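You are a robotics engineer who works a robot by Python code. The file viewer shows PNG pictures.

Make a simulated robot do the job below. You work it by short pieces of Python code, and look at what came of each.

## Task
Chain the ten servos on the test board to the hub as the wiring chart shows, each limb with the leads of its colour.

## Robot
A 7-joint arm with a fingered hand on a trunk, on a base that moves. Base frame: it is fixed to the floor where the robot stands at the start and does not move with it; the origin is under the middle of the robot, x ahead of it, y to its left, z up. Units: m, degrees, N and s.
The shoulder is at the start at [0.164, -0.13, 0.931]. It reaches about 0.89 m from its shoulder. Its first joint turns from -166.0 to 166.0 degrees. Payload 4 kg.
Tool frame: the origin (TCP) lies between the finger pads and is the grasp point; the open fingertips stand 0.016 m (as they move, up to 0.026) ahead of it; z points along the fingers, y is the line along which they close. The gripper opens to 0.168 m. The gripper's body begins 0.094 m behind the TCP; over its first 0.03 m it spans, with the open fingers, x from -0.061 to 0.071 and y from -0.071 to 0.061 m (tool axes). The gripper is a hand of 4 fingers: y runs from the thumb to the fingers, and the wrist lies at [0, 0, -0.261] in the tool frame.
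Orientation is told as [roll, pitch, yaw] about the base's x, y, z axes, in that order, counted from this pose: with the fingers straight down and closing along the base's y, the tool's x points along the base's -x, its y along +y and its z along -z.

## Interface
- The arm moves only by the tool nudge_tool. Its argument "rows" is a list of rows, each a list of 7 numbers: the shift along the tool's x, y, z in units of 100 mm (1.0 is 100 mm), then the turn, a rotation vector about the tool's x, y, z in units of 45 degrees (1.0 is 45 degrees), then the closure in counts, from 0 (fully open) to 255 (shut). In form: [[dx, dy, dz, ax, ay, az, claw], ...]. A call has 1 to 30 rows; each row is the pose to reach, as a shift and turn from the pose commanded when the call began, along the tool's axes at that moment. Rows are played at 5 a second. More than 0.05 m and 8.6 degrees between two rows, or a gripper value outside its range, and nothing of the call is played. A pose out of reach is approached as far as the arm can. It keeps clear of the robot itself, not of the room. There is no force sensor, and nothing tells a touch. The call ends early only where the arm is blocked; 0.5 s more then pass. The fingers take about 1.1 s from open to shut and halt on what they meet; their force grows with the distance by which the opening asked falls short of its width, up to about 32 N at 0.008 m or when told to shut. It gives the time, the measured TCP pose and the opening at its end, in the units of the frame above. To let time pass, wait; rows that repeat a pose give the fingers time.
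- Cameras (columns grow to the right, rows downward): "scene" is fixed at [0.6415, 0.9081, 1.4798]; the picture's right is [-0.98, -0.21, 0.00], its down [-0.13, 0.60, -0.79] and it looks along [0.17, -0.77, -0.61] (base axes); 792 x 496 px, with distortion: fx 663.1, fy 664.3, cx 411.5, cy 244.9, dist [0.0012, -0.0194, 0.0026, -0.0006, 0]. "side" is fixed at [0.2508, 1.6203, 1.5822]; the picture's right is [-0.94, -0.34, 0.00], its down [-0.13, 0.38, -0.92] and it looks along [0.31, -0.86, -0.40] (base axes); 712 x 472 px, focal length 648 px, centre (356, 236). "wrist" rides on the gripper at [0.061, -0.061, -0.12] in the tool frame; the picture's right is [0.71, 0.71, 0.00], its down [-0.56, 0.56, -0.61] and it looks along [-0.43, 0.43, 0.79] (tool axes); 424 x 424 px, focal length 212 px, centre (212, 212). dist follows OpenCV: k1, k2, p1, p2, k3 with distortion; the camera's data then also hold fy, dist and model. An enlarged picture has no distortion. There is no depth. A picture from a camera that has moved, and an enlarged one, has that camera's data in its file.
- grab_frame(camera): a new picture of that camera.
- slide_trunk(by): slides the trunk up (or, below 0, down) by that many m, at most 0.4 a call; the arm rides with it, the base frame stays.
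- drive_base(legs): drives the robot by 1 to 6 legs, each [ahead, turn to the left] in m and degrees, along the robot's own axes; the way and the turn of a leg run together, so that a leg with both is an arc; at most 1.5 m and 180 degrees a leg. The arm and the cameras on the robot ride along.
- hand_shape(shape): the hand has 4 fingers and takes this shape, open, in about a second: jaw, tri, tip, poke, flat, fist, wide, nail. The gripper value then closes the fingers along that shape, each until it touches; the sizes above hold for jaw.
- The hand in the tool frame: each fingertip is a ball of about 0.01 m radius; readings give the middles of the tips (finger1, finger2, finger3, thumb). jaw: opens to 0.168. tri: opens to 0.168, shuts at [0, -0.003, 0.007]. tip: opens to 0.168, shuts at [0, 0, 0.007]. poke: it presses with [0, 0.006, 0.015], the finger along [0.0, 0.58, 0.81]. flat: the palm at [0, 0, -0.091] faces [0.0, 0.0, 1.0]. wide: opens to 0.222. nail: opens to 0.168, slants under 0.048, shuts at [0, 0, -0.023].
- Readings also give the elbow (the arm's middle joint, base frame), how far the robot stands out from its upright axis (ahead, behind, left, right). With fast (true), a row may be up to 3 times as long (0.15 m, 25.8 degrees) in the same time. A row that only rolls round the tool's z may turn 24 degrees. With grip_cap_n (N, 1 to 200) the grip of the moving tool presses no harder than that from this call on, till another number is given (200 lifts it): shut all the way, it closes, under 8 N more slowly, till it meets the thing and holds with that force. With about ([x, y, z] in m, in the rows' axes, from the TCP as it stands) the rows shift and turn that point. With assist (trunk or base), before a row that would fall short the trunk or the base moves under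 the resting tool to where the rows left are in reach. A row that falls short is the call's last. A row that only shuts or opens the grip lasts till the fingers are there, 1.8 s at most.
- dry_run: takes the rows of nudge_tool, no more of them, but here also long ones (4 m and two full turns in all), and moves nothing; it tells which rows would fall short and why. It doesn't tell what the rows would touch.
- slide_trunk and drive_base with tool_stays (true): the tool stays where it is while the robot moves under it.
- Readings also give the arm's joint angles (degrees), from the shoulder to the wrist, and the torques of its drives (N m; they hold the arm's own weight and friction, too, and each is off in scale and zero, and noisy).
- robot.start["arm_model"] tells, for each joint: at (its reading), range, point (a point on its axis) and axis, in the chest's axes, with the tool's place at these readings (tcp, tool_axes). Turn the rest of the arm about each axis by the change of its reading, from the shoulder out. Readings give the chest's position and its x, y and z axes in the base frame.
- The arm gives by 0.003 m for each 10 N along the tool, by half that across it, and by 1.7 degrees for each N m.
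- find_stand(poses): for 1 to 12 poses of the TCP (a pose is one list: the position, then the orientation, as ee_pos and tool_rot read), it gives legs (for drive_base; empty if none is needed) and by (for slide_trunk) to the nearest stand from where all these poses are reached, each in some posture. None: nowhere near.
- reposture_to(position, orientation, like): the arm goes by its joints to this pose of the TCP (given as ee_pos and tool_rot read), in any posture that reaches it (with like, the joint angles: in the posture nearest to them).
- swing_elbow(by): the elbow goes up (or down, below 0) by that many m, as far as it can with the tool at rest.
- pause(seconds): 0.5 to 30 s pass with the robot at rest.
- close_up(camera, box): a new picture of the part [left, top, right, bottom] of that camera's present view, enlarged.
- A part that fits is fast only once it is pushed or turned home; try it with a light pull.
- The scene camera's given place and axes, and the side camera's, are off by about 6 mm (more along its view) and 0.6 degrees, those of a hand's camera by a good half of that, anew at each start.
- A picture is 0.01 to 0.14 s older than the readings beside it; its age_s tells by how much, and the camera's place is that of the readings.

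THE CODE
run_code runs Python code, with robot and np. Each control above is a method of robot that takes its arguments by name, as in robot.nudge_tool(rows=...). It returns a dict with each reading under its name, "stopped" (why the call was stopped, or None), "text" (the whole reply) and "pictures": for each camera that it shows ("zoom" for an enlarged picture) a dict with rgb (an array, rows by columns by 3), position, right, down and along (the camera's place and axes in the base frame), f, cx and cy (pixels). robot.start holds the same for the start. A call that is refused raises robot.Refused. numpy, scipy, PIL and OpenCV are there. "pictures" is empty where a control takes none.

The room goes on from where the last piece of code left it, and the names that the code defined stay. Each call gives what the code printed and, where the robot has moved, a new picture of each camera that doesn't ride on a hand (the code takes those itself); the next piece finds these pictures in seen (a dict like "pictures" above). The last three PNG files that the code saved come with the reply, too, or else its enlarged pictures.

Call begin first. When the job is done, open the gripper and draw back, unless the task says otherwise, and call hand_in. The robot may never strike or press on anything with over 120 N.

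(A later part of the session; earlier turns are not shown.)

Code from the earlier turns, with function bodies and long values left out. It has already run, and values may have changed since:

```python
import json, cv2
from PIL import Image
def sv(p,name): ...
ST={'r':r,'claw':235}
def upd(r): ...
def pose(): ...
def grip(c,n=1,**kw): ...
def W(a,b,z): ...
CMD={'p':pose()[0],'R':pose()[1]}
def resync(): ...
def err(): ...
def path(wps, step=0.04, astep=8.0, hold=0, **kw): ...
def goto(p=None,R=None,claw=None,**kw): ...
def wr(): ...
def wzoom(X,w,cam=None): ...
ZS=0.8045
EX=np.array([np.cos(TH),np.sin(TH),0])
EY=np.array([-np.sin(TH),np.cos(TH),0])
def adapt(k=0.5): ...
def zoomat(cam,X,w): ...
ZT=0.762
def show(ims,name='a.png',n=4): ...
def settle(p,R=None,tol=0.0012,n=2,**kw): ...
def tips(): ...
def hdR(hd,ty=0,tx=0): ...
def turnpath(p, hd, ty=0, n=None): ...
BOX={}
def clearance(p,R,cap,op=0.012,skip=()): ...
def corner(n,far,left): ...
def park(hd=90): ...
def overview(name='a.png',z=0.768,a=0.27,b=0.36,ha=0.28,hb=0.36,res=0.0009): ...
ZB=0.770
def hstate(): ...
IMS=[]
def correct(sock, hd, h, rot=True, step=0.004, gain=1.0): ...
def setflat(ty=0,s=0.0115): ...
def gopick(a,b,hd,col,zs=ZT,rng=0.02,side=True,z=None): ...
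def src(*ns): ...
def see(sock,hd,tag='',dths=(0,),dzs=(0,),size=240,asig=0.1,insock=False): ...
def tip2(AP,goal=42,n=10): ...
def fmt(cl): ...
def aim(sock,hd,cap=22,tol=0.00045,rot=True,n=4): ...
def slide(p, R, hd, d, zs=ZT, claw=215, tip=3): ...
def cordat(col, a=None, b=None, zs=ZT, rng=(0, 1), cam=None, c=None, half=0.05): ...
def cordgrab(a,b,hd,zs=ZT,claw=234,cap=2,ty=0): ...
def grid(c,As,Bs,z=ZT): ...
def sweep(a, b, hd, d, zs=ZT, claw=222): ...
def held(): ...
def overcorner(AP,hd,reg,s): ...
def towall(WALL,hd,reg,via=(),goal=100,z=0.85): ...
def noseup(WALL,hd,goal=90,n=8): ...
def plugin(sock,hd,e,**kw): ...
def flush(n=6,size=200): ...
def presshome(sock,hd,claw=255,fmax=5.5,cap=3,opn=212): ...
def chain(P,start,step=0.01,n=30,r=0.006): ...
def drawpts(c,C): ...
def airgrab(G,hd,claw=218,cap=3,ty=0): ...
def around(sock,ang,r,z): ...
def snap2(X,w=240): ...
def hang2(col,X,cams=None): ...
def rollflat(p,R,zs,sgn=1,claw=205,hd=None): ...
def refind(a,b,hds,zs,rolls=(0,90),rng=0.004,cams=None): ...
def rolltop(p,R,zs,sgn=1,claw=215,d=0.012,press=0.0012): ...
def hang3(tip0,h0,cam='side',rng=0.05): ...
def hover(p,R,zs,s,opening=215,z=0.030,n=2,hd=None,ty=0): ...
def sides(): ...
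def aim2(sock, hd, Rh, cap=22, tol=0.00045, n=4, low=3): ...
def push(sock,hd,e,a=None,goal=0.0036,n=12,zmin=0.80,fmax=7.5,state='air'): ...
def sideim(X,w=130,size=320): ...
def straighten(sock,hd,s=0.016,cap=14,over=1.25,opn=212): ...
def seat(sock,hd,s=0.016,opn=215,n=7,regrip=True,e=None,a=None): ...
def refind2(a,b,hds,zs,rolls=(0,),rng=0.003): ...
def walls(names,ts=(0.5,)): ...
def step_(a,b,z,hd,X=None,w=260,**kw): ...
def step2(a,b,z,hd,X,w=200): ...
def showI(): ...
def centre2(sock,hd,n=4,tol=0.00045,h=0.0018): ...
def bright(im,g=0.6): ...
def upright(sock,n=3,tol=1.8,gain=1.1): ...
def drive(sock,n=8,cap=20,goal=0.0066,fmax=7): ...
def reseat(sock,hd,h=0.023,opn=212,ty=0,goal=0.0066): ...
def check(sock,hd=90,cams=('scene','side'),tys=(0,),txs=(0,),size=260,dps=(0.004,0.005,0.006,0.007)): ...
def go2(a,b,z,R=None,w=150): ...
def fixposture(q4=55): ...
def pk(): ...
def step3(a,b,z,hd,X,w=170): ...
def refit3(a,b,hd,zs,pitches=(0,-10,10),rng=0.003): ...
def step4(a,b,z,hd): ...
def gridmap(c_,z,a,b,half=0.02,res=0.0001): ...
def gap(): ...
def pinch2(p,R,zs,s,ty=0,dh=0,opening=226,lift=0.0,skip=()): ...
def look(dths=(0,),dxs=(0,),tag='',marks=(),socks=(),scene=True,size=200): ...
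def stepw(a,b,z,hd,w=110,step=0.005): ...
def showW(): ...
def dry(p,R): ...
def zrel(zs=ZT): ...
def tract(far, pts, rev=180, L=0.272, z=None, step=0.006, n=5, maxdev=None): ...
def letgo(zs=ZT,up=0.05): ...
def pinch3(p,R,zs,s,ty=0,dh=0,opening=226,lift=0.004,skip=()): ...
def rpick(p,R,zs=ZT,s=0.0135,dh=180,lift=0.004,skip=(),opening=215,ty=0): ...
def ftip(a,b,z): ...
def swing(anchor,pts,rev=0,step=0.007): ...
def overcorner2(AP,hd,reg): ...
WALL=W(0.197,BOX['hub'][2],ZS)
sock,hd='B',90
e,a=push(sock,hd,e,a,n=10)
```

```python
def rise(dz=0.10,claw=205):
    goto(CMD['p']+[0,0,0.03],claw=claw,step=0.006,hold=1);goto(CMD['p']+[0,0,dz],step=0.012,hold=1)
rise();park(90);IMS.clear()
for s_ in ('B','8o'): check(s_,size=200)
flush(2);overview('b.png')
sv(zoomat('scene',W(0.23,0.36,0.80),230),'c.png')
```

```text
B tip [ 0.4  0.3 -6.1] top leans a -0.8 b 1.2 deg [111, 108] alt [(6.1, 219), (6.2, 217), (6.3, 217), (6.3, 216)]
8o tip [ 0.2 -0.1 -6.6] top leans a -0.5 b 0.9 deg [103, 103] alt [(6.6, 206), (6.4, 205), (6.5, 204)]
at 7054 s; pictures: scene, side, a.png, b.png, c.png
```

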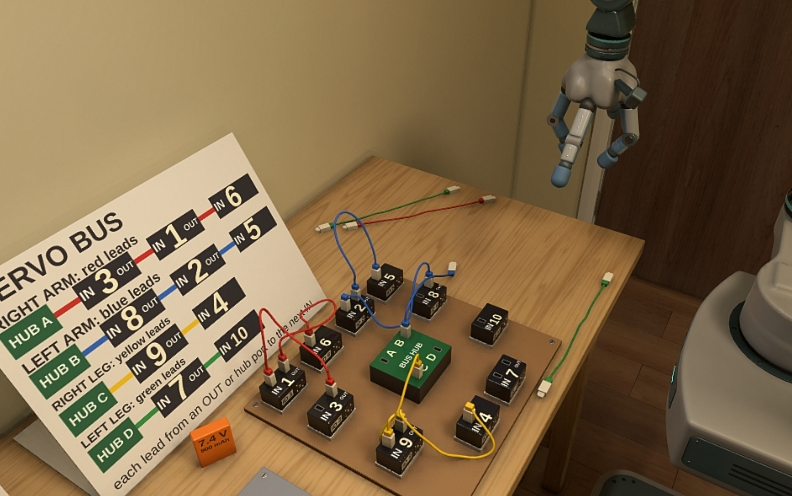

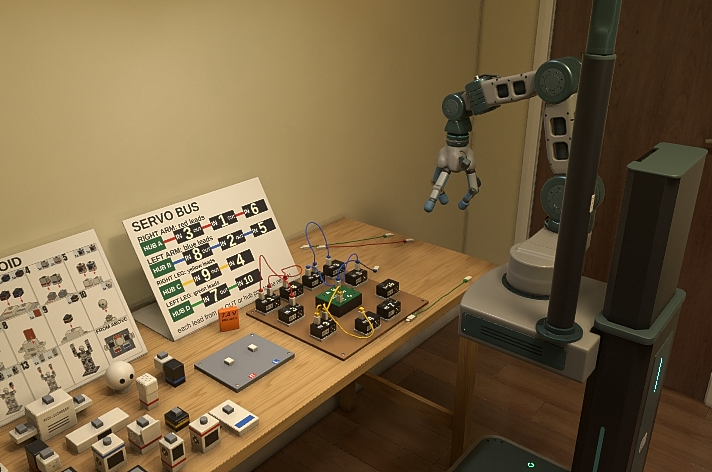

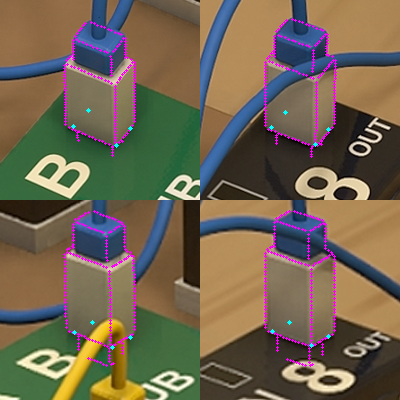

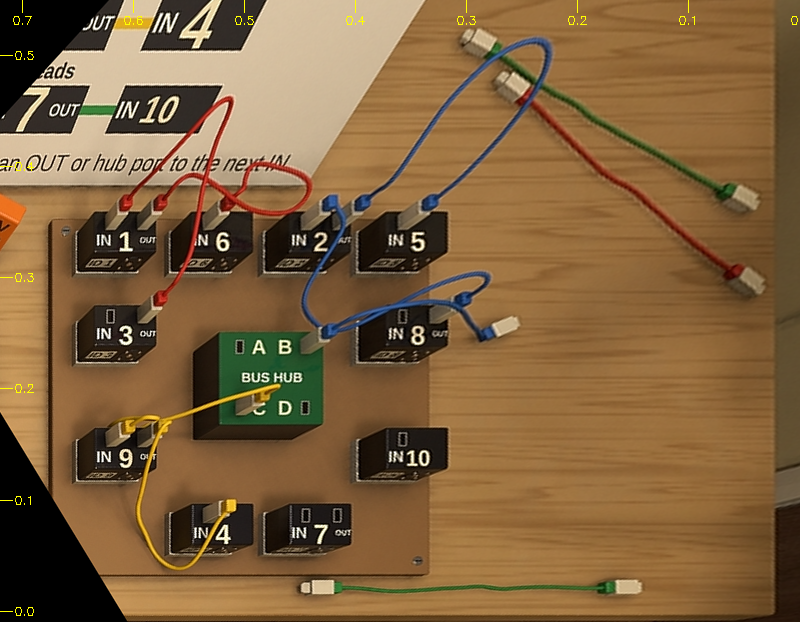

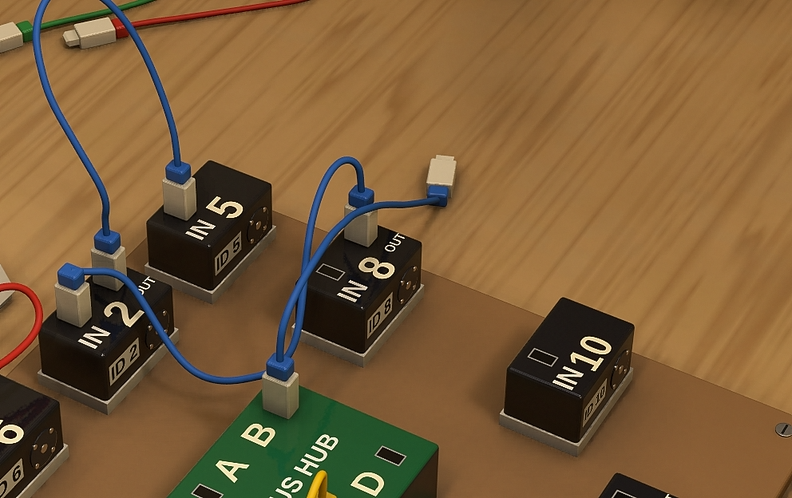

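```python
print(ST['r']['chest position'],ST['r']['trunk travel left (down, up)'])
dz=1.082-ST['r']['chest position'][2]
if dz>0.008:
    upd(robot.slide_trunk(by=float(dz),tool_stays=True));resync();print(ST['r']['chest position'])
path(turnpath(W(0.16,0.12,0.93),250))
p,R=gopick(0.257,0.262,254,'blue',ZT,side=True,z=0.86);print(ST['r']['joint angles'],ST['r']['joints allow a turn about the tool\'s z of'])
cw=wr();Image.fromarray(bright(cv2.resize(cw['rgb'],(636,636)))).save('a.png')
```

```text
[0.25, 0.2805, 1.0719] [-0.561, 0.029]
[0.2493, 0.2807, 1.0815]
guess 1.51 0.2554 0.2664 -66
centre [0.2553 0.2663 0.7648] heading -68.4 down 0.5 widthaxis az -158.4 el 0.3 [134, 108]
[67.5, -79.9, 40.6, 85.7, -0.2, 53.8, -151.1] [320.0, -20.0]
at 7062 s; pictures: scene, side, b.png, a.png
```

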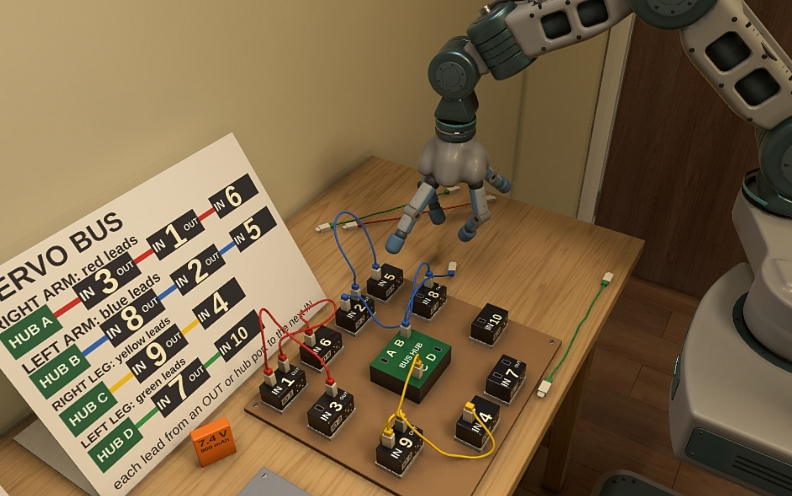

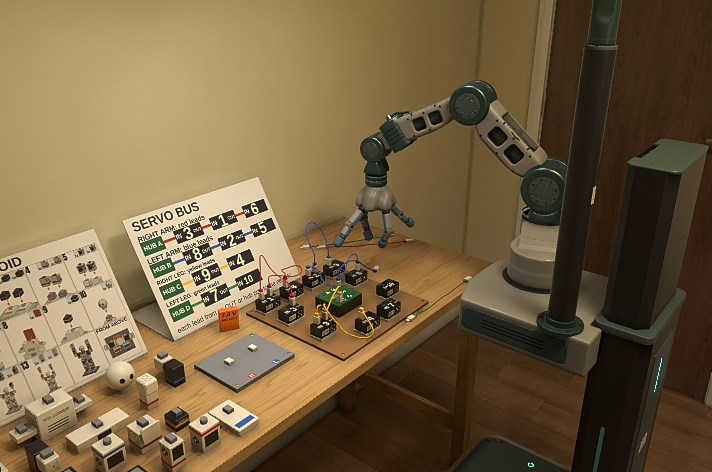

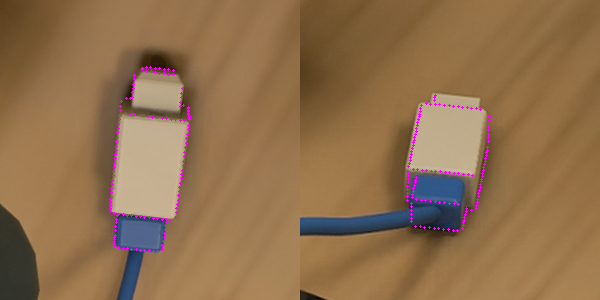

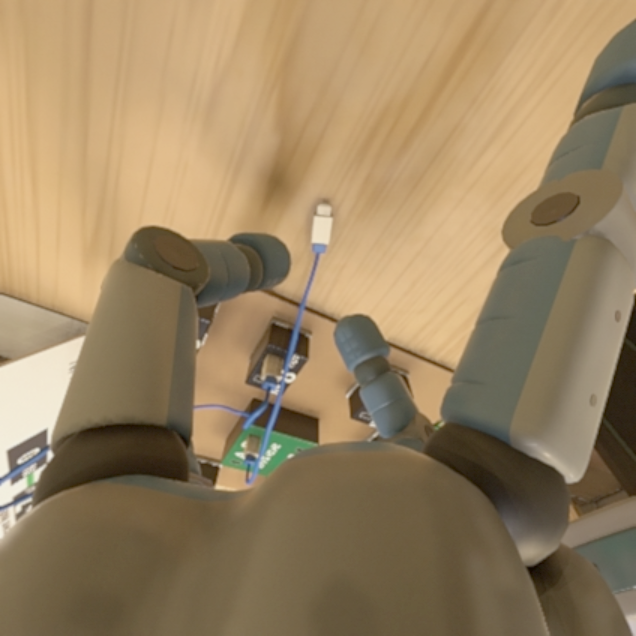

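```python
path(turnpath(W(0.29,0.20,0.90),215),step=0.02);path(turnpath(W(0.288,0.262,0.85),178),step=0.02)
settle(W(0.288,0.266,ZT+0.03),hdR(178),claw=250,step=0.012,grip_cap_n=1)
goto(W(0.288,0.266,ZT+0.0175),step=0.004,hold=2);print(zrel(),tips())
I=[]
for a_,b_,h_ in ((0.262,0.266,178),(0.232,0.266,175),(0.205,0.268,171),(0.188,0.270,168)):
    path(turnpath(W(a_,b_,ZT+0.0172),h_),step=0.005,astep=3,hold=1);X=W(a_-0.016,b_,ZT+0.005)
    I.append([snap2(X,150)[0],cv2.resize(wzoom(X,130)['rgb'],(320,320))])
show([cv2.resize(i[k],(280,280)) for k in range(2) for i in I],n=4)
```

```text
16.4 w 2.2 side x 124 z -12.6 | f2 [ 0.  10.2  6.9] th [ -0.5 -11.5   7. ]
at 7075 s; pictures: scene, side, a.png
```

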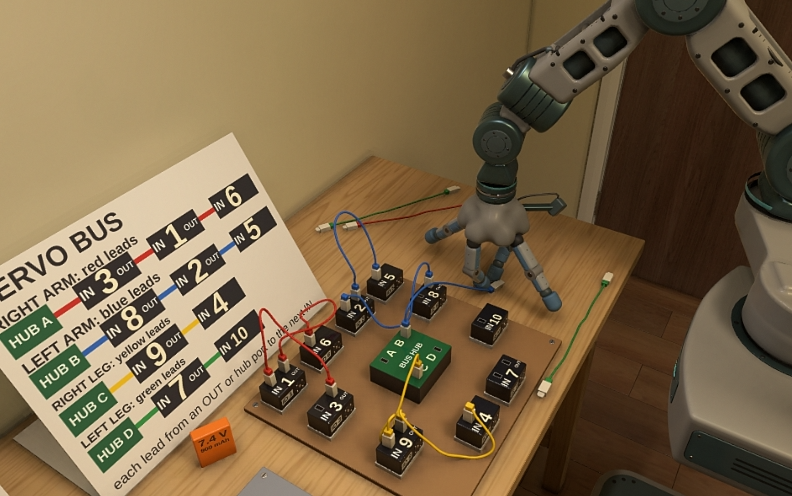

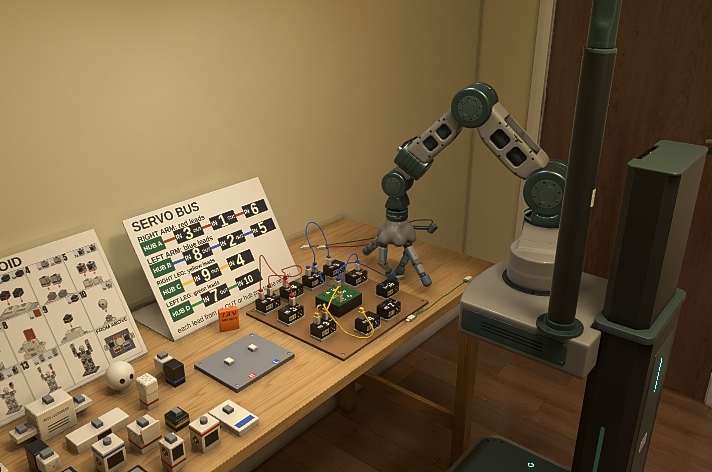

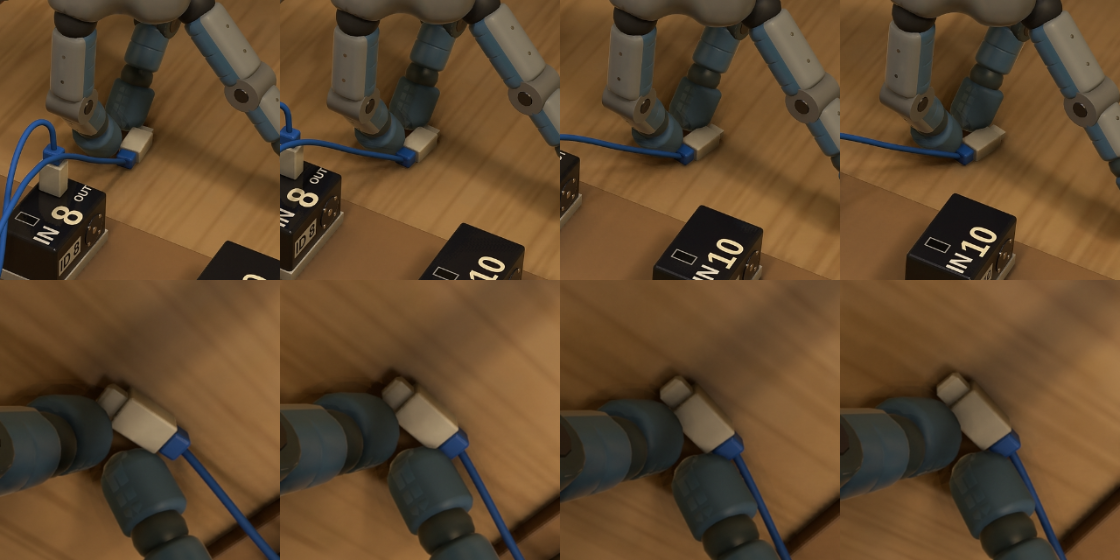

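```python
goto(CMD['p']+0.008*EX,step=0.004);goto(CMD['p']+[0,0,0.05]-0.01*EY,step=0.012);goto(CMD['p']+[0,0,0.07]-0.03*EY,step=0.02,claw=200)
path(turnpath(W(0.17,0.24,0.90),262),step=0.02)
p,R=gopick(0.172,0.27,262,'blue',ZT,side=True,z=0.865);print(ST['r']['joint angles'],ST['r']['joints allow a turn about the tool\'s z of'])
cw=wr();Image.fromarray(bright(cv2.resize(cw['rgb'],(636,636)))).save('a.png')
sv(zoomat('side',W(0.19,0.37,0.80),130),'c.png')
```

```text
guess 1.51 0.1720 0.2692 -108
centre [0.1717 0.2693 0.7637] heading -106.8 down 0.1 widthaxis az 163.2 el -1.2 [141, 147]
[68.3, -85.0, 24.1, 110.1, -0.2, 45.9, -154.8] [330.0, -10.0]
at 7084 s; pictures: scene, side, b.png, a.png, c.png
```

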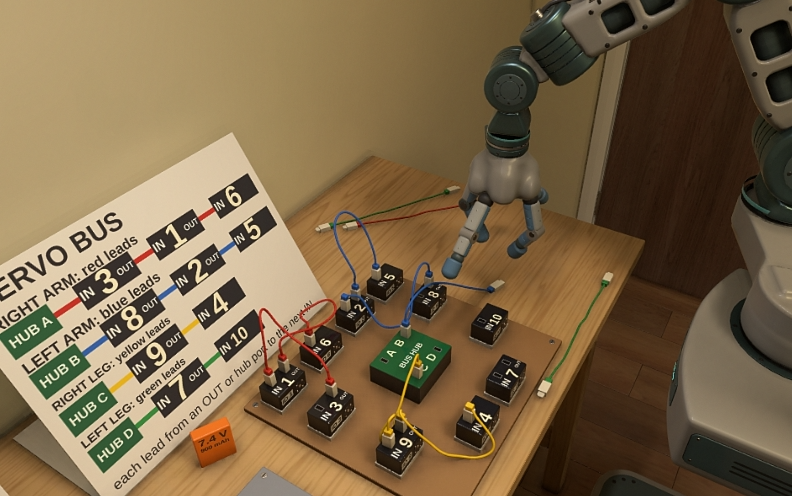

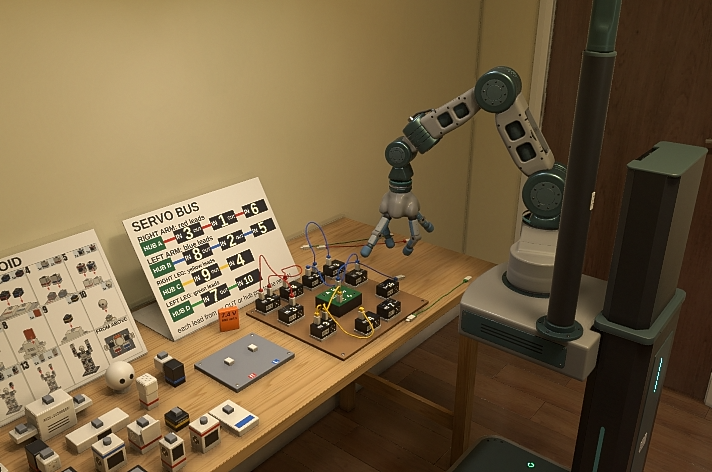

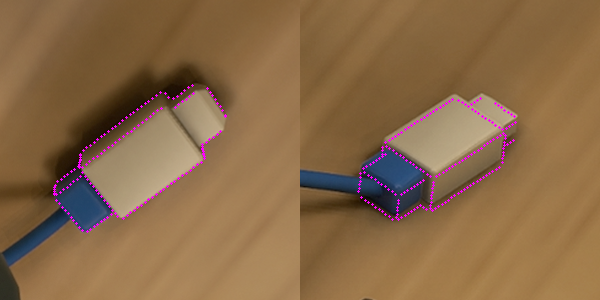

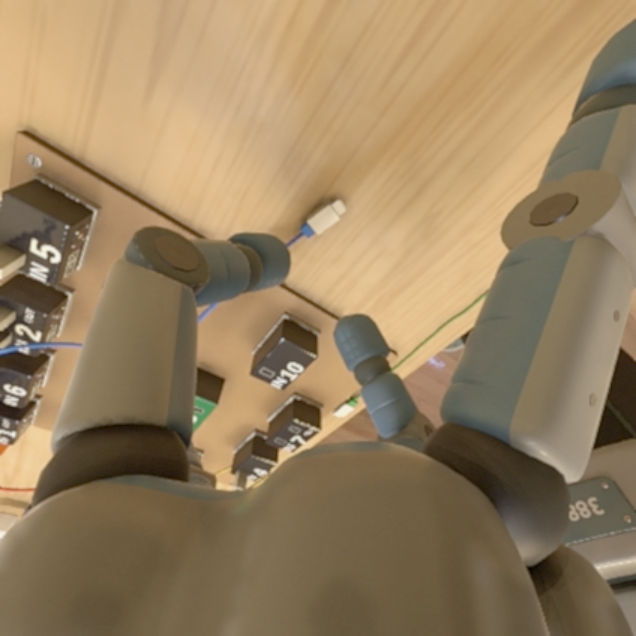

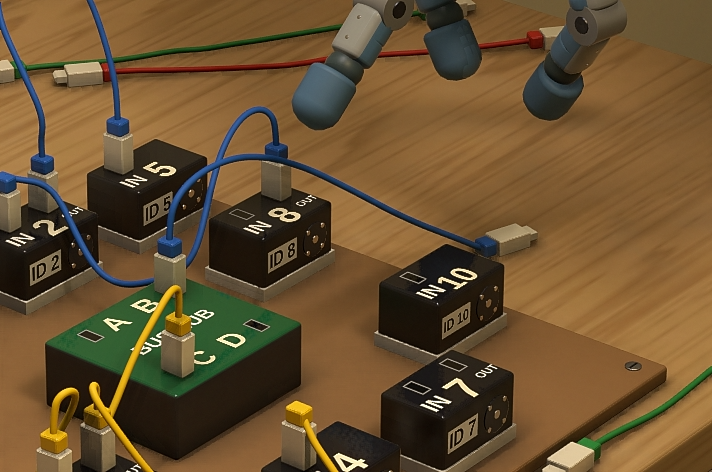

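```python
p,R=rpick(p,R,s=0.014,dh=14,lift=0.006)
AP=corner('s10',0,0);IMS.clear()
for a_,b_,z_,h_ in ((0.168,0.28,0.803,265),(0.15,0.295,0.825,257),(0.125,0.32,0.838,244)):
    path(turnpath(W(a_,b_,z_),h_),step=0.007,astep=3);held()
overcorner2(AP,232,'10i')
try: tip2(AP)
finally: flush(7,170)
```

```text
centre [0.1719 0.269  0.7645] heading -106.8 down -0.1 widthaxis az 163.2 el -1.7 [126, 148, 116]
{'rear': (7.8, 'board'), 'front': (15.8, 'table')}
contact 15.3 [ 0.5  0.3  1.3  0.2 -0.1 -0.1] closed at 15.5 0.5 w 17.9 side x 122 z -10.7 | f2 [-0.7 17.3  6.5] th [  0.2 -17.6   6. ]
  up 15.5 w 17.9 side x 122 z -10.7 | f2 [-0.7 17.3  6.5] th [  0.2 -17.6   6. ]
  up 16.0 w 9.2 side x 124 z -12.4 | f2 [-0.2 15.8  7. ] th [  0.1 -14.    7. ]
lifted w 11.9 side x 122 z -11.0 | f2 [-0.2 15.5  5.5] th [ -0.5 -14.9   5.3]
Traceback (most recent call last):
  File "code362", line 4, in <module>
    path(turnpath(W(a_,b_,z_),h_),step=0.007,astep=3);held()
                                                      ~~~~^^
  File "code162", line 2, in held
    if ST['r']['grip_width']<0.004: raise RuntimeError('dropped')
                                    ^^^^^^^^^^^^^^^^^^^^^^^^^^^^^
RuntimeError: dropped
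at 7108 s; pictures: scene, side, b.png
```

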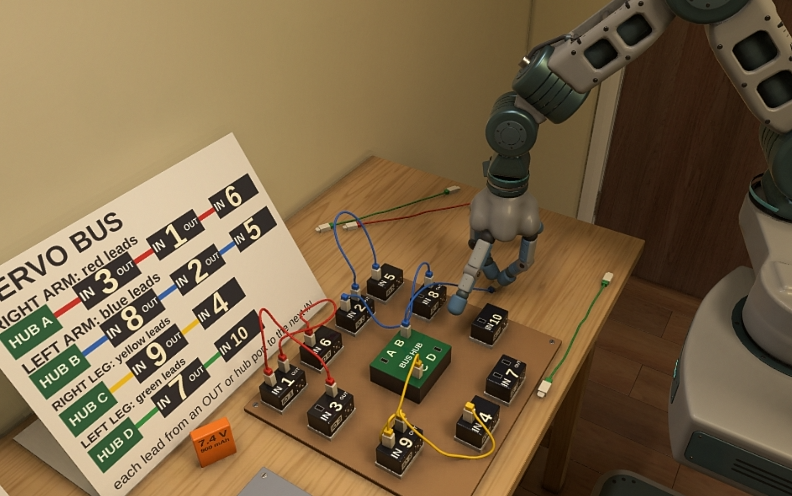

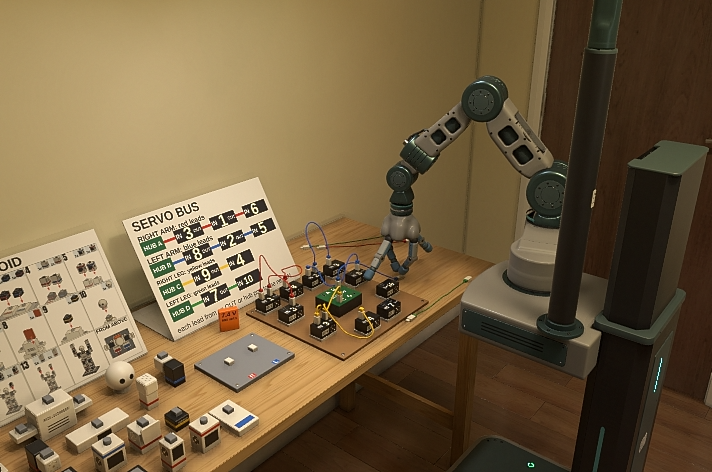

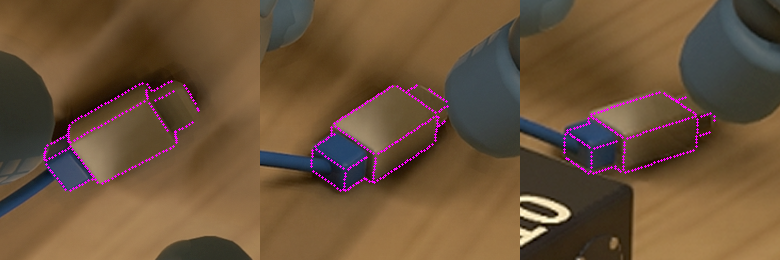

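```python
goto(W(0.170,0.272,ZT+0.042),hdR(265),claw=210,step=0.005,hold=3)
p,R,ims=refind(0.171,0.269,(-110,-100,-90),ZT,rolls=(0,90),rng=0.004);show(ims,'b.png')
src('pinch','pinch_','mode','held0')
```

```text
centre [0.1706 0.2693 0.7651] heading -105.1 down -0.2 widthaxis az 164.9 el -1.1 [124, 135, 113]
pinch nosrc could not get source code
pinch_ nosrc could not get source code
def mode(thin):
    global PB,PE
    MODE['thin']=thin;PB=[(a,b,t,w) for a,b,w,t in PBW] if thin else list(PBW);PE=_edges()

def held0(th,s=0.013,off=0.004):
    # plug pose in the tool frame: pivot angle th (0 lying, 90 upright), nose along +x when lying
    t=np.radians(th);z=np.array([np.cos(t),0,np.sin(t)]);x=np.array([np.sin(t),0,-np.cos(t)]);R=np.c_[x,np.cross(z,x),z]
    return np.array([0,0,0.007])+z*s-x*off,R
at 7109 s; pictures: scene, side, b.png
```

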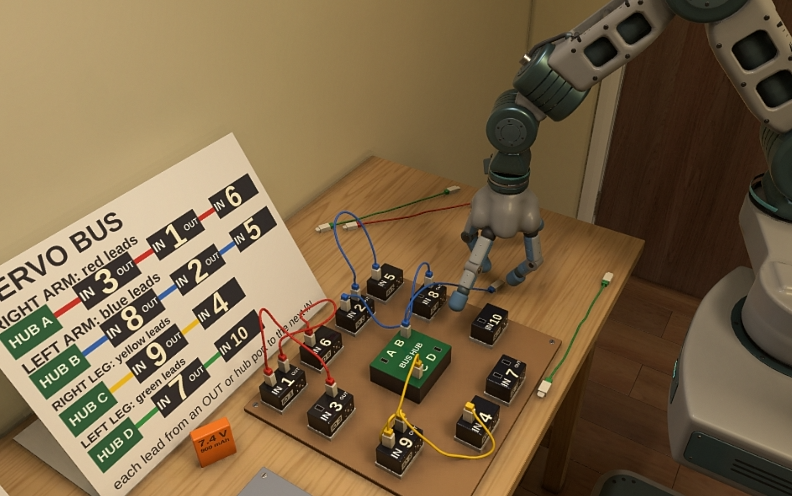

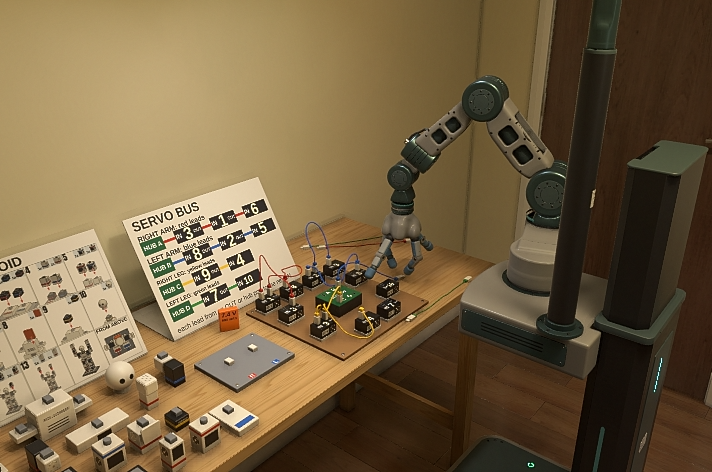

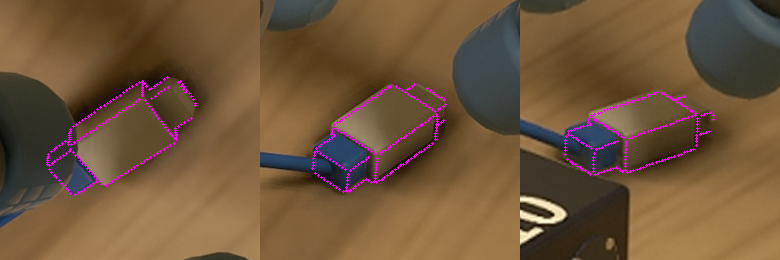

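```python
def pinch4(p,R,zs,s,ty=0,dh=0,opening=226,skip=(),cap=1):
    z=R[:,2];h=np.degrees(np.arctan2(z@EY,z@EX))+dh;h+=360*round((ST['hd']-h)/360);ST['hd']=h
    Rg=hdR(h,ty);G=np.r_[(p-z*s)[:2],0]-Rg@[0,0,0.008]*[1,1,0]
    cl=clearance(G+[0,0,zs+0.0155],Rg,1,0.02,skip=skip);print(fmt(cl))
    if min([v[0] for v in cl.values()]+[9])<-0.6: raise RuntimeError('no room')
    if CMD['p'][2]>zs+0.027: settle(G+[0,0,zs+0.027],Rg,claw=opening,tol=0.001,grip_cap_n=1,step=0.008)
    goto(G+[0,0,zs+0.0195],Rg,opening,step=0.005,hold=1,grip_cap_n=1);adapt(0.6)
    goto(G+[0,0,zs+0.0195],claw=233,hold=2)
    goto(G+[0,0,zs+0.0140],step=0.002,hold=2);zc=zrel(zs);e=err()
    goto(G+[0,0,zs+0.0150],hold=2)
    for c in (1,2,3):
        grip(255,3,grip_cap_n=c);print('cap',c,'contact',zc,np.round(e[:3],1),'at',zrel(zs),np.round(err()[2],1),tips())
        if gap()<0.0318 and ST['r']['grip_width']<0.0135: break
    else: raise RuntimeError('not closed')
    if c!=cap: grip(255,2,grip_cap_n=cap)
    ST['cap']=cap;setflat(ty,s)
    goto(CMD['p']+[0,0,0.005],step=0.001,hold=1);held();print('lifted',tips())
goto(W(0.171,0.273,ZT+0.034),hdR(268),step=0.005,hold=1);goto(R=hdR(257),astep=2,hold=2);ST['hd']=257
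p,R,ims=refind(0.171,0.269,(-105,),ZT,rolls=(0,),rng=0.003);show(ims+[snap2(W(0.19,0.35,0.80),200)[1][30:290,30:290]],'b.png')
pinch4(p,R,ZT,0.0135,dh=1.5)
ST['reg']='10i';IMS.clear();look((0,8,-8),(0,0.002,-0.002),tag='held');flush(1,260)
```

```text
centre [0.1716 0.2687 0.7646] heading -104.9 down -0.1 widthaxis az 165.1 el -0.5 [138, 108, 115]
{'rear': (6.5, 's8'), 'front': (15.8, 'table')}
cap 1 contact 16.3 [-0.4  0.3  2.3] at 16.3 1.3 w 20.5 side x 122 z -10.4 | f2 [ 0.4 17.6  6.2] th [ -0.4 -18.9   6.1]
cap 2 contact 16.3 [-0.4  0.3  2.3] at 16.1 1.1 w 19.8 side x 120 z -9.1 | f2 [ 0.4 16.7  5.1] th [ -0.9 -17.9   6.9]
cap 3 contact 16.3 [-0.4  0.3  2.3] at 14.4 -0.6 w 19.3 side x 114 z -5.7 | f2 [ 1.  15.   5.2] th [  0.  -16.1   5.4]
Traceback (most recent call last):
  File "code364", line 20, in <module>
    pinch4(p,R,ZT,0.0135,dh=1.5)
    ~~~~~~^^^^^^^^^^^^^^^^^^^^^^
  File "code364", line 14, in pinch4
    else: raise RuntimeError('not closed')
          ^^^^^^^^^^^^^^^^^^^^^^^^^^^^^^^^
RuntimeError: not closed
at 7125 s; pictures: scene, side, b.png
```

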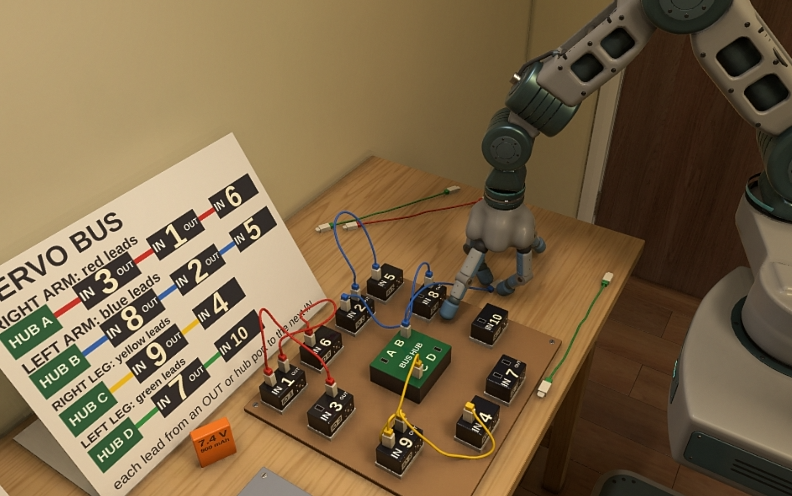

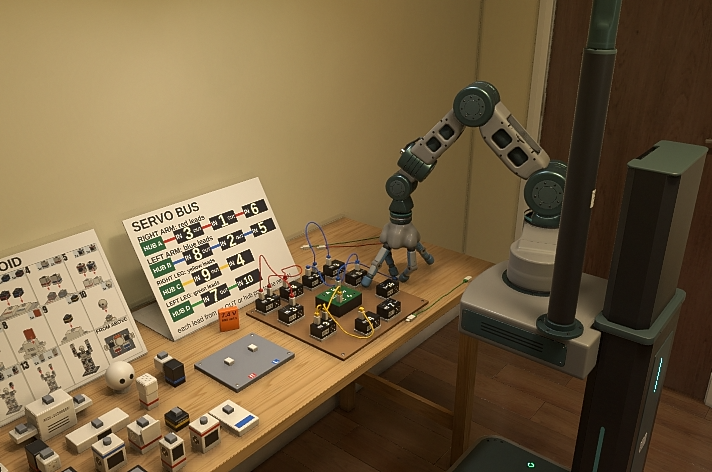

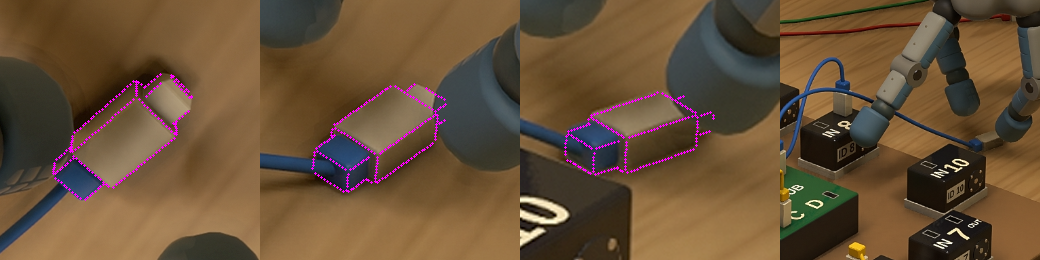

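```python
X=pose()[0]+[0,0,-0.01]
def three(X,w=100): return [bright(x) for x in [cv2.resize(wzoom(X,w)['rgb'],(320,320))]+snap2(X,w)]
I=three(X)
for k in range(2):
    goto(CMD['p']+[0,0,0.0005],hold=2);print(zrel(),np.round(err()[2],1),tips())
    if ST['r']['grip_width']<0.0135: break
show(I+three(X),n=3)
```

```text
15.1 -0.4 w 19.8 side x 112 z -3.1 | f2 [ 1.  15.   5.2] th [  0.  -16.1   5.4]
15.0 -1.0 w 19.8 side x 112 z -3.1 | f2 [ 1.  15.   5.2] th [  0.  -16.1   5.4]
at 7127 s; pictures: scene, side, a.png
```

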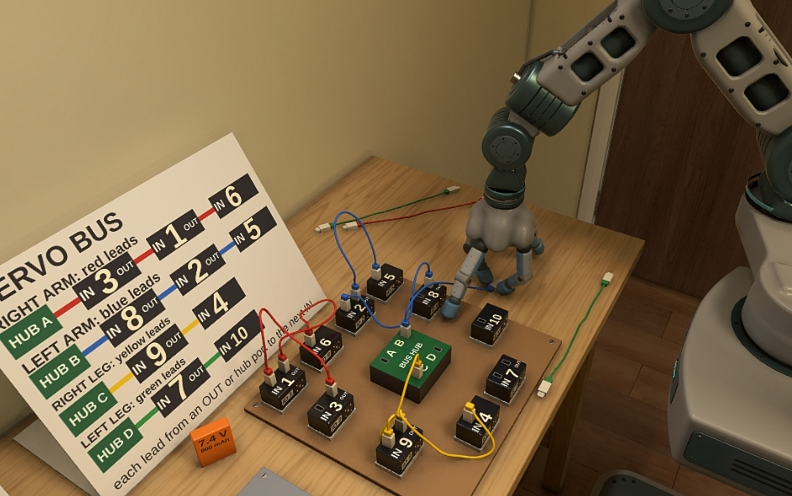

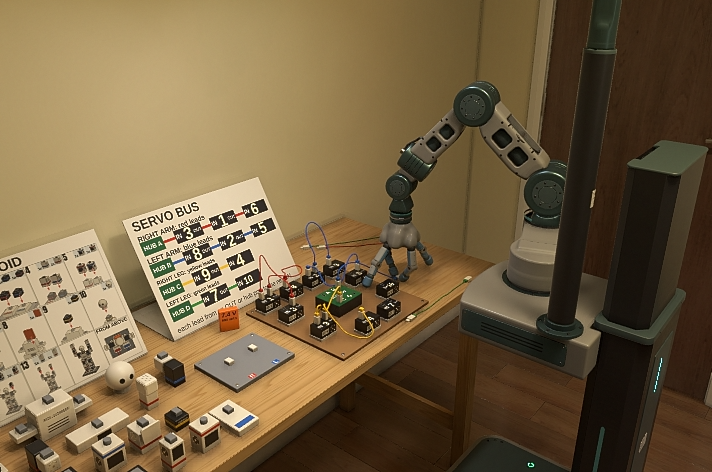

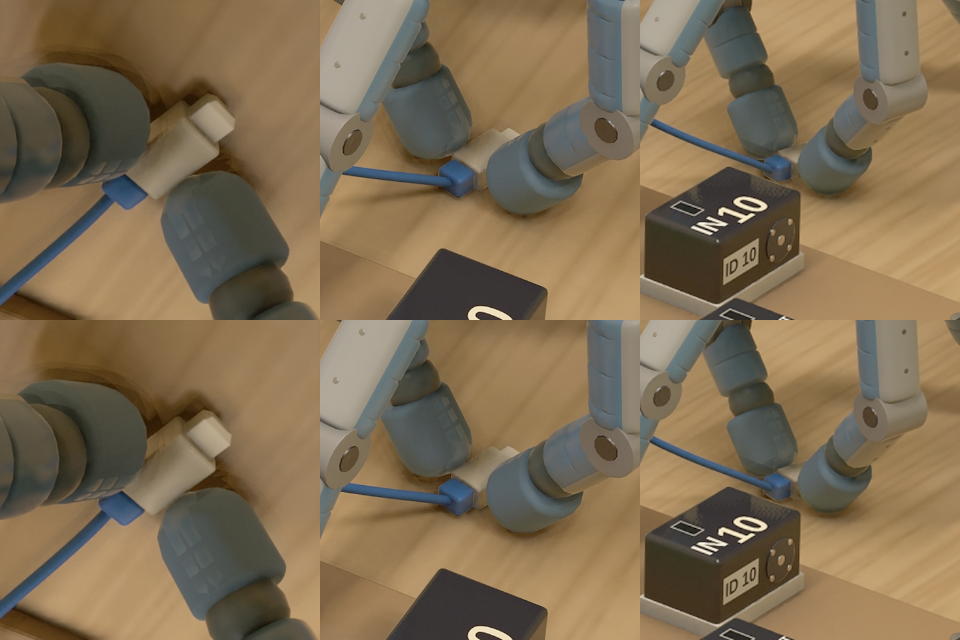

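```python
for k in range(6):
    goto(CMD['p']+[0,0,0.0005],hold=2);print(zrel(),np.round(err()[2],1),tips())
    if ST['r']['grip_width']<0.0145: break
show(three(X),n=3)
```

```text
16.1 -0.4 w 19.8 side x 112 z -3.1 | f2 [ 1.  15.   5.2] th [  0.  -16.1   5.4]
16.1 -0.9 w 19.8 side x 112 z -3.1 | f2 [ 1.  15.   5.2] th [  0.  -16.1   5.4]
16.7 -0.8 w 19.8 side x 112 z -3.1 | f2 [ 1.  15.   5.2] th [  0.  -16.1   5.4]
16.1 -1.9 w 19.8 side x 112 z -3.1 | f2 [ 1.  15.   5.2] th [  0.  -16.1   5.4]
17.6 -0.9 w 19.8 side x 112 z -3.1 | f2 [ 1.  15.   5.2] th [  0.  -16.1   5.4]
18.9 -0.1 w 9.6 side x 124 z -13.2 | f2 [ 0.  11.1  7.2] th [ -0.1 -17.4   7. ]
at 7131 s; pictures: scene, side, a.png
```

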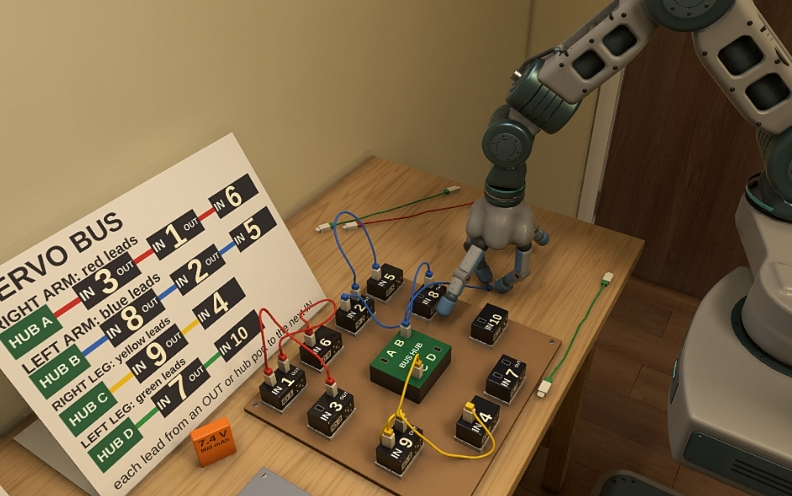

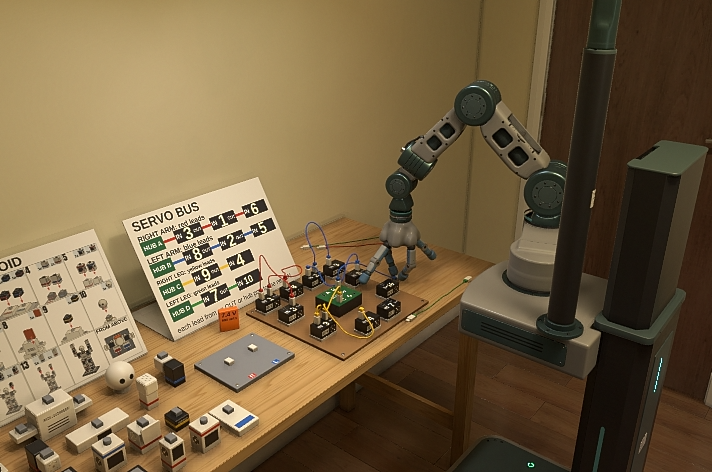

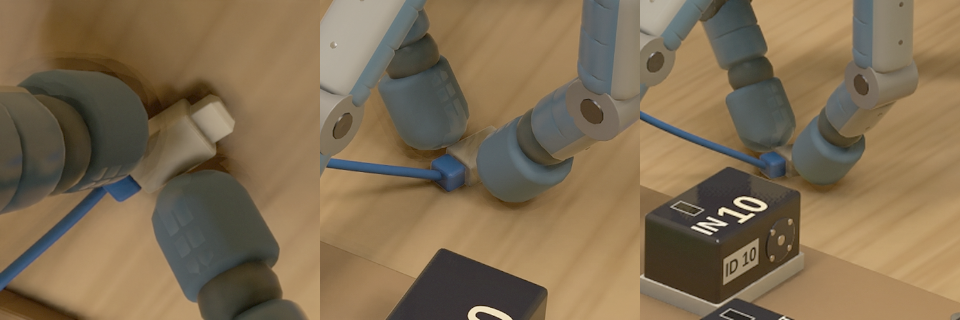

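```python
upd(robot.pause(seconds=0.6));print(zrel(),tips())
I=three(X)
goto(W(0.172,0.273,ZT+0.036),claw=212,step=0.005,hold=3,grip_cap_n=1)
show(I+three(X),n=3)
p,R,ims=refind(0.171,0.269,(-110,-100),ZT,rolls=(0,90),rng=0.004);show(ims,'b.png')
```

```text
19.4 w 7.9 side x 118 z -6.8 | f2 [0.6 6.4 5.3] th [  0.1 -14.3   5. ]
centre [0.1762 0.267  0.7643] heading -108.6 down -0.2 widthaxis az 161.4 el -0.9 [115, 115, 83]
at 7134 s; pictures: scene, side, a.png, b.png
```

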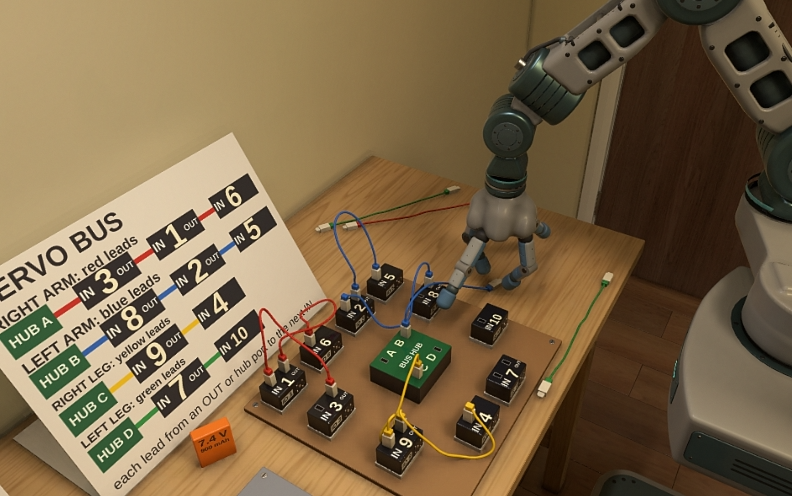

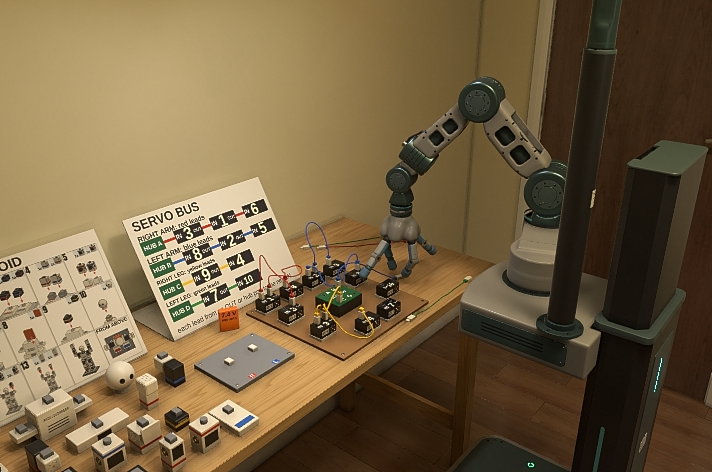

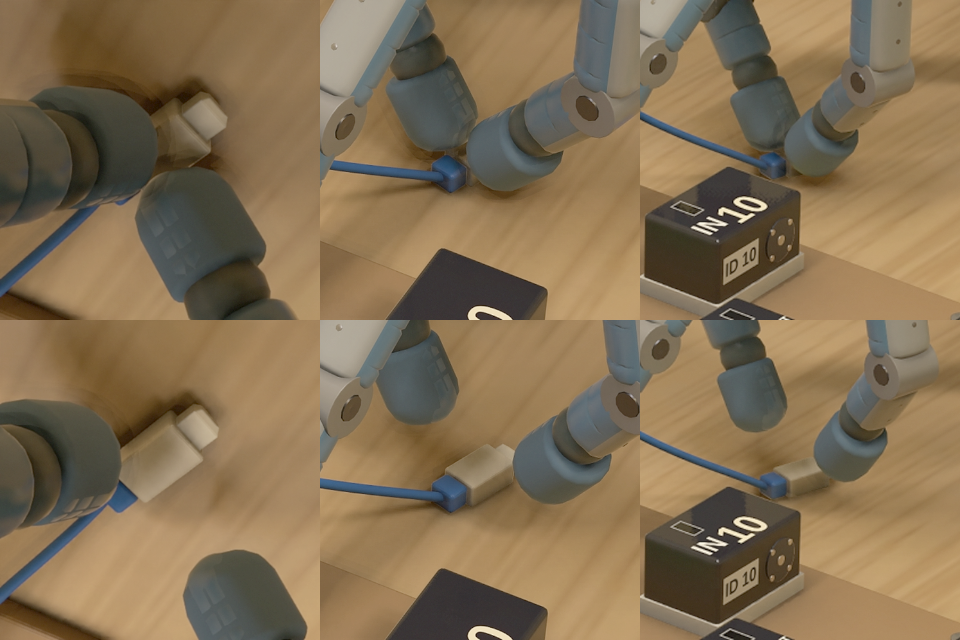

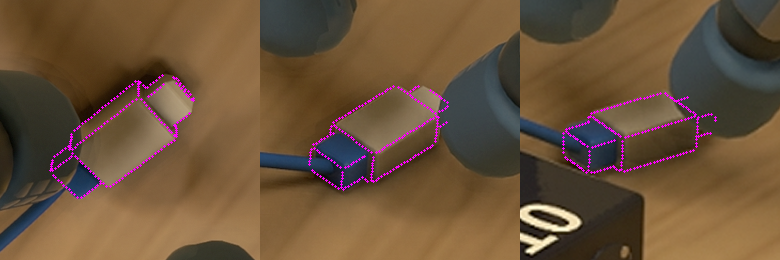

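```python
def pinch5(p,R,zs,s,ty=0,dh=0,opening=226,skip=(),zc=0.0166,press=True):
    z=R[:,2];h=np.degrees(np.arctan2(z@EY,z@EX))+dh;h+=360*round((ST['hd']-h)/360);ST['hd']=h
    Rg=hdR(h,ty);G=np.r_[(p-z*s)[:2],0]-Rg@[0,0,0.008]*[1,1,0]
    cl=clearance(G+[0,0,zs+0.0155],Rg,1,0.02,skip=skip);print(fmt(cl))
    if min([v[0] for v in cl.values()]+[9])<-0.6: raise RuntimeError('no room')
    if CMD['p'][2]>zs+0.027: settle(G+[0,0,zs+0.027],Rg,claw=opening,tol=0.001,grip_cap_n=1,step=0.008)
    goto(G+[0,0,zs+0.0195],Rg,opening,step=0.005,hold=1,grip_cap_n=1);adapt(0.6)
    goto(G+[0,0,zs+0.0195],claw=232,hold=2)
    goto(G+[0,0,zs+zc],step=0.001,hold=2)
    grip(255,3,grip_cap_n=1);print('closed at',zrel(zs),np.round(err()[:3],1),tips())
    ST['cap']=1;setflat(ty,s);return G
G=pinch5(p,R,ZT,0.0135,dh=5.5)
ST['reg']='10i';IMS.clear()
look((0,),(0,0.002,-0.002),tag='closed')
goto(G+[0,0,ZT+0.0145],step=0.001,hold=2);print(zrel(),np.round(err()[:3],1),tips());look((0,),(0,0.002,-0.002),tag='pressed')
goto(G+[0,0,ZT+0.020],step=0.001,hold=2);print(zrel(),tips());look((0,-6),(0,0.002,-0.002),tag='lifted')
flush(3,260)
```

```text
{'rear': (2.4, 's8'), 'front': (15.8, 'table')}
closed at 17.2 [ 1.  -0.   0.6] w 11.6 side x 122 z -10.3 | f2 [-0.2 15.1  5.7] th [ -0.3 -13.6   5.8]
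closed piv 0 s 14.6 off 8.6 lean 5 tw 1 y -0.3 [115, 80, 52] w 11.6 NOREG 
15.1 [ 1.8 -0.4  0.6] w 12.0 side x 120 z -10.0 | f2 [-0.2 15.1  5.7] th [ -0.3 -13.6   5.8]
pressed piv -0 s 14.5 off 7.6 lean 5 tw -0 y -0.3 [117, 77, 60] w 12.0 NOREG 
19.6 w 12.0 side x 120 z -10.0 | f2 [-0.2 15.1  5.7] th [ -0.3 -13.6   5.8]
lifted piv -0 s 14.2 off 9.0 lean 5 tw 0 y -0.5 [100, 78, 52] w 12.0
at 7145 s; pictures: scene, side, a.png
```

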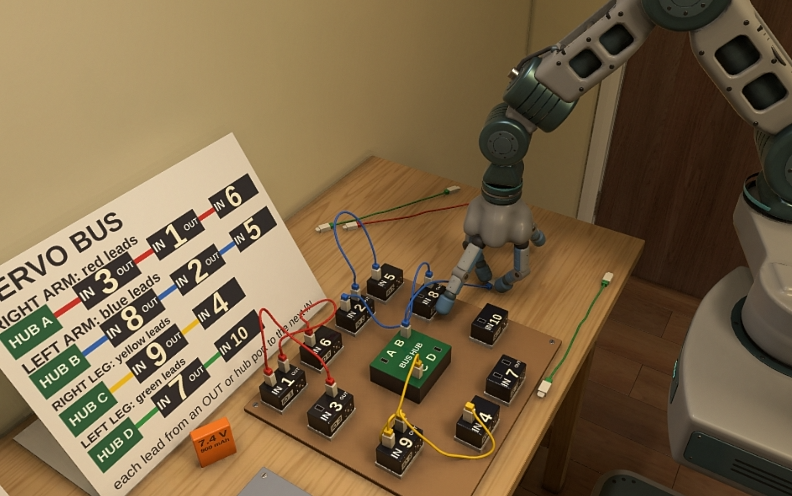

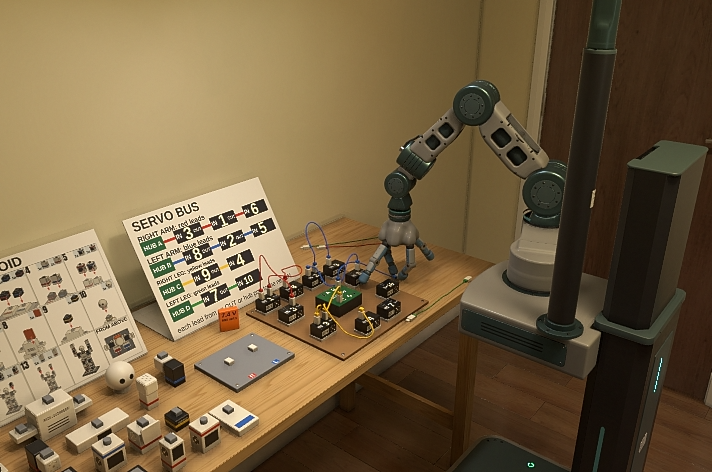

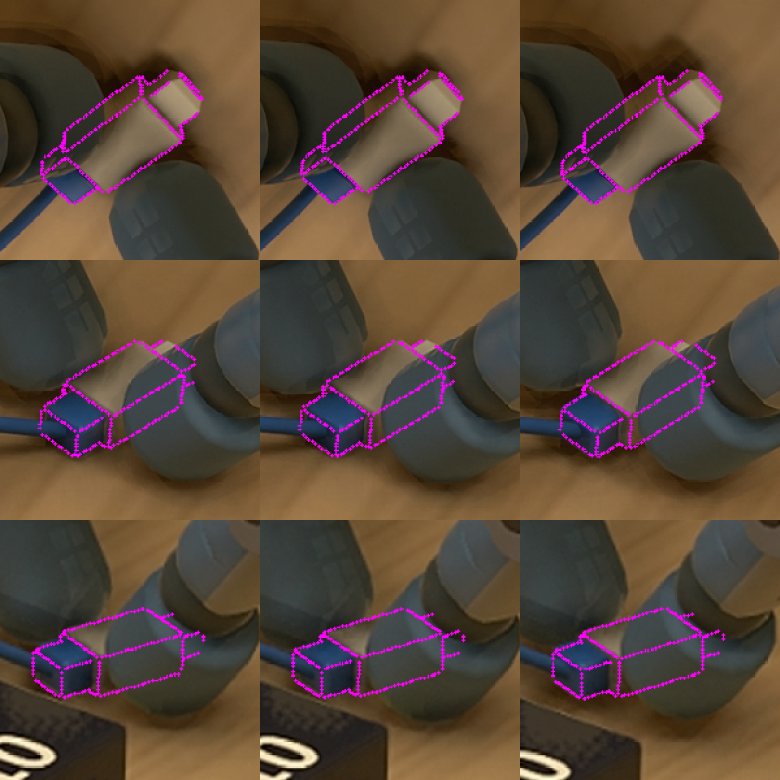

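```python
goto(G+[0,0,ZT+0.0138],step=0.0012,hold=2);print(zrel(),np.round(err()[:3],1),tips())
goto(G+[0,0,ZT+0.020],step=0.001,hold=1);held()
IMS.clear()
for a_,b_,z_,h_ in ((0.177,0.285,0.020,260),(0.177,0.300,0.023,264),(0.177,0.303,0.028,266),(0.177,0.3145,0.028,268)):
    path(turnpath(W(a_,b_,ZT+z_),h_),step=0.003,astep=2);held();print(tips())
EDGE=W(0.177,0.325,ZB)
look((0,-8,8),(0,0.002,-0.002),tag='edge',marks=[EDGE]);flush(1,300)
```

```text
15.3 [0.7 0.5 1.5] w 12.3 side x 120 z -10.0 | f2 [-0.2 15.1  5.7] th [ -0.3 -13.6   5.8]
w 12.2 side x 121 z -10.1 | f2 [-0.2 15.1  5.7] th [ -0.3 -13.6   5.8]
w 12.2 side x 122 z -10.0 | f2 [-0.2 15.1  5.7] th [ -0.3 -13.6   5.8]
w 12.2 side x 122 z -10.0 | f2 [-0.2 15.1  5.7] th [ -0.3 -13.6   5.8]
w 12.2 side x 122 z -10.0 | f2 [-0.2 15.1  5.7] th [ -0.3 -13.6   5.8]
edge piv -1 s 14.8 off 7.6 lean 4 tw -1 y 0.2 [102, 96, 39] w 12.2  apex [ -8.    0.6 -24.4]
at 7153 s; pictures: scene, side, a.png
```

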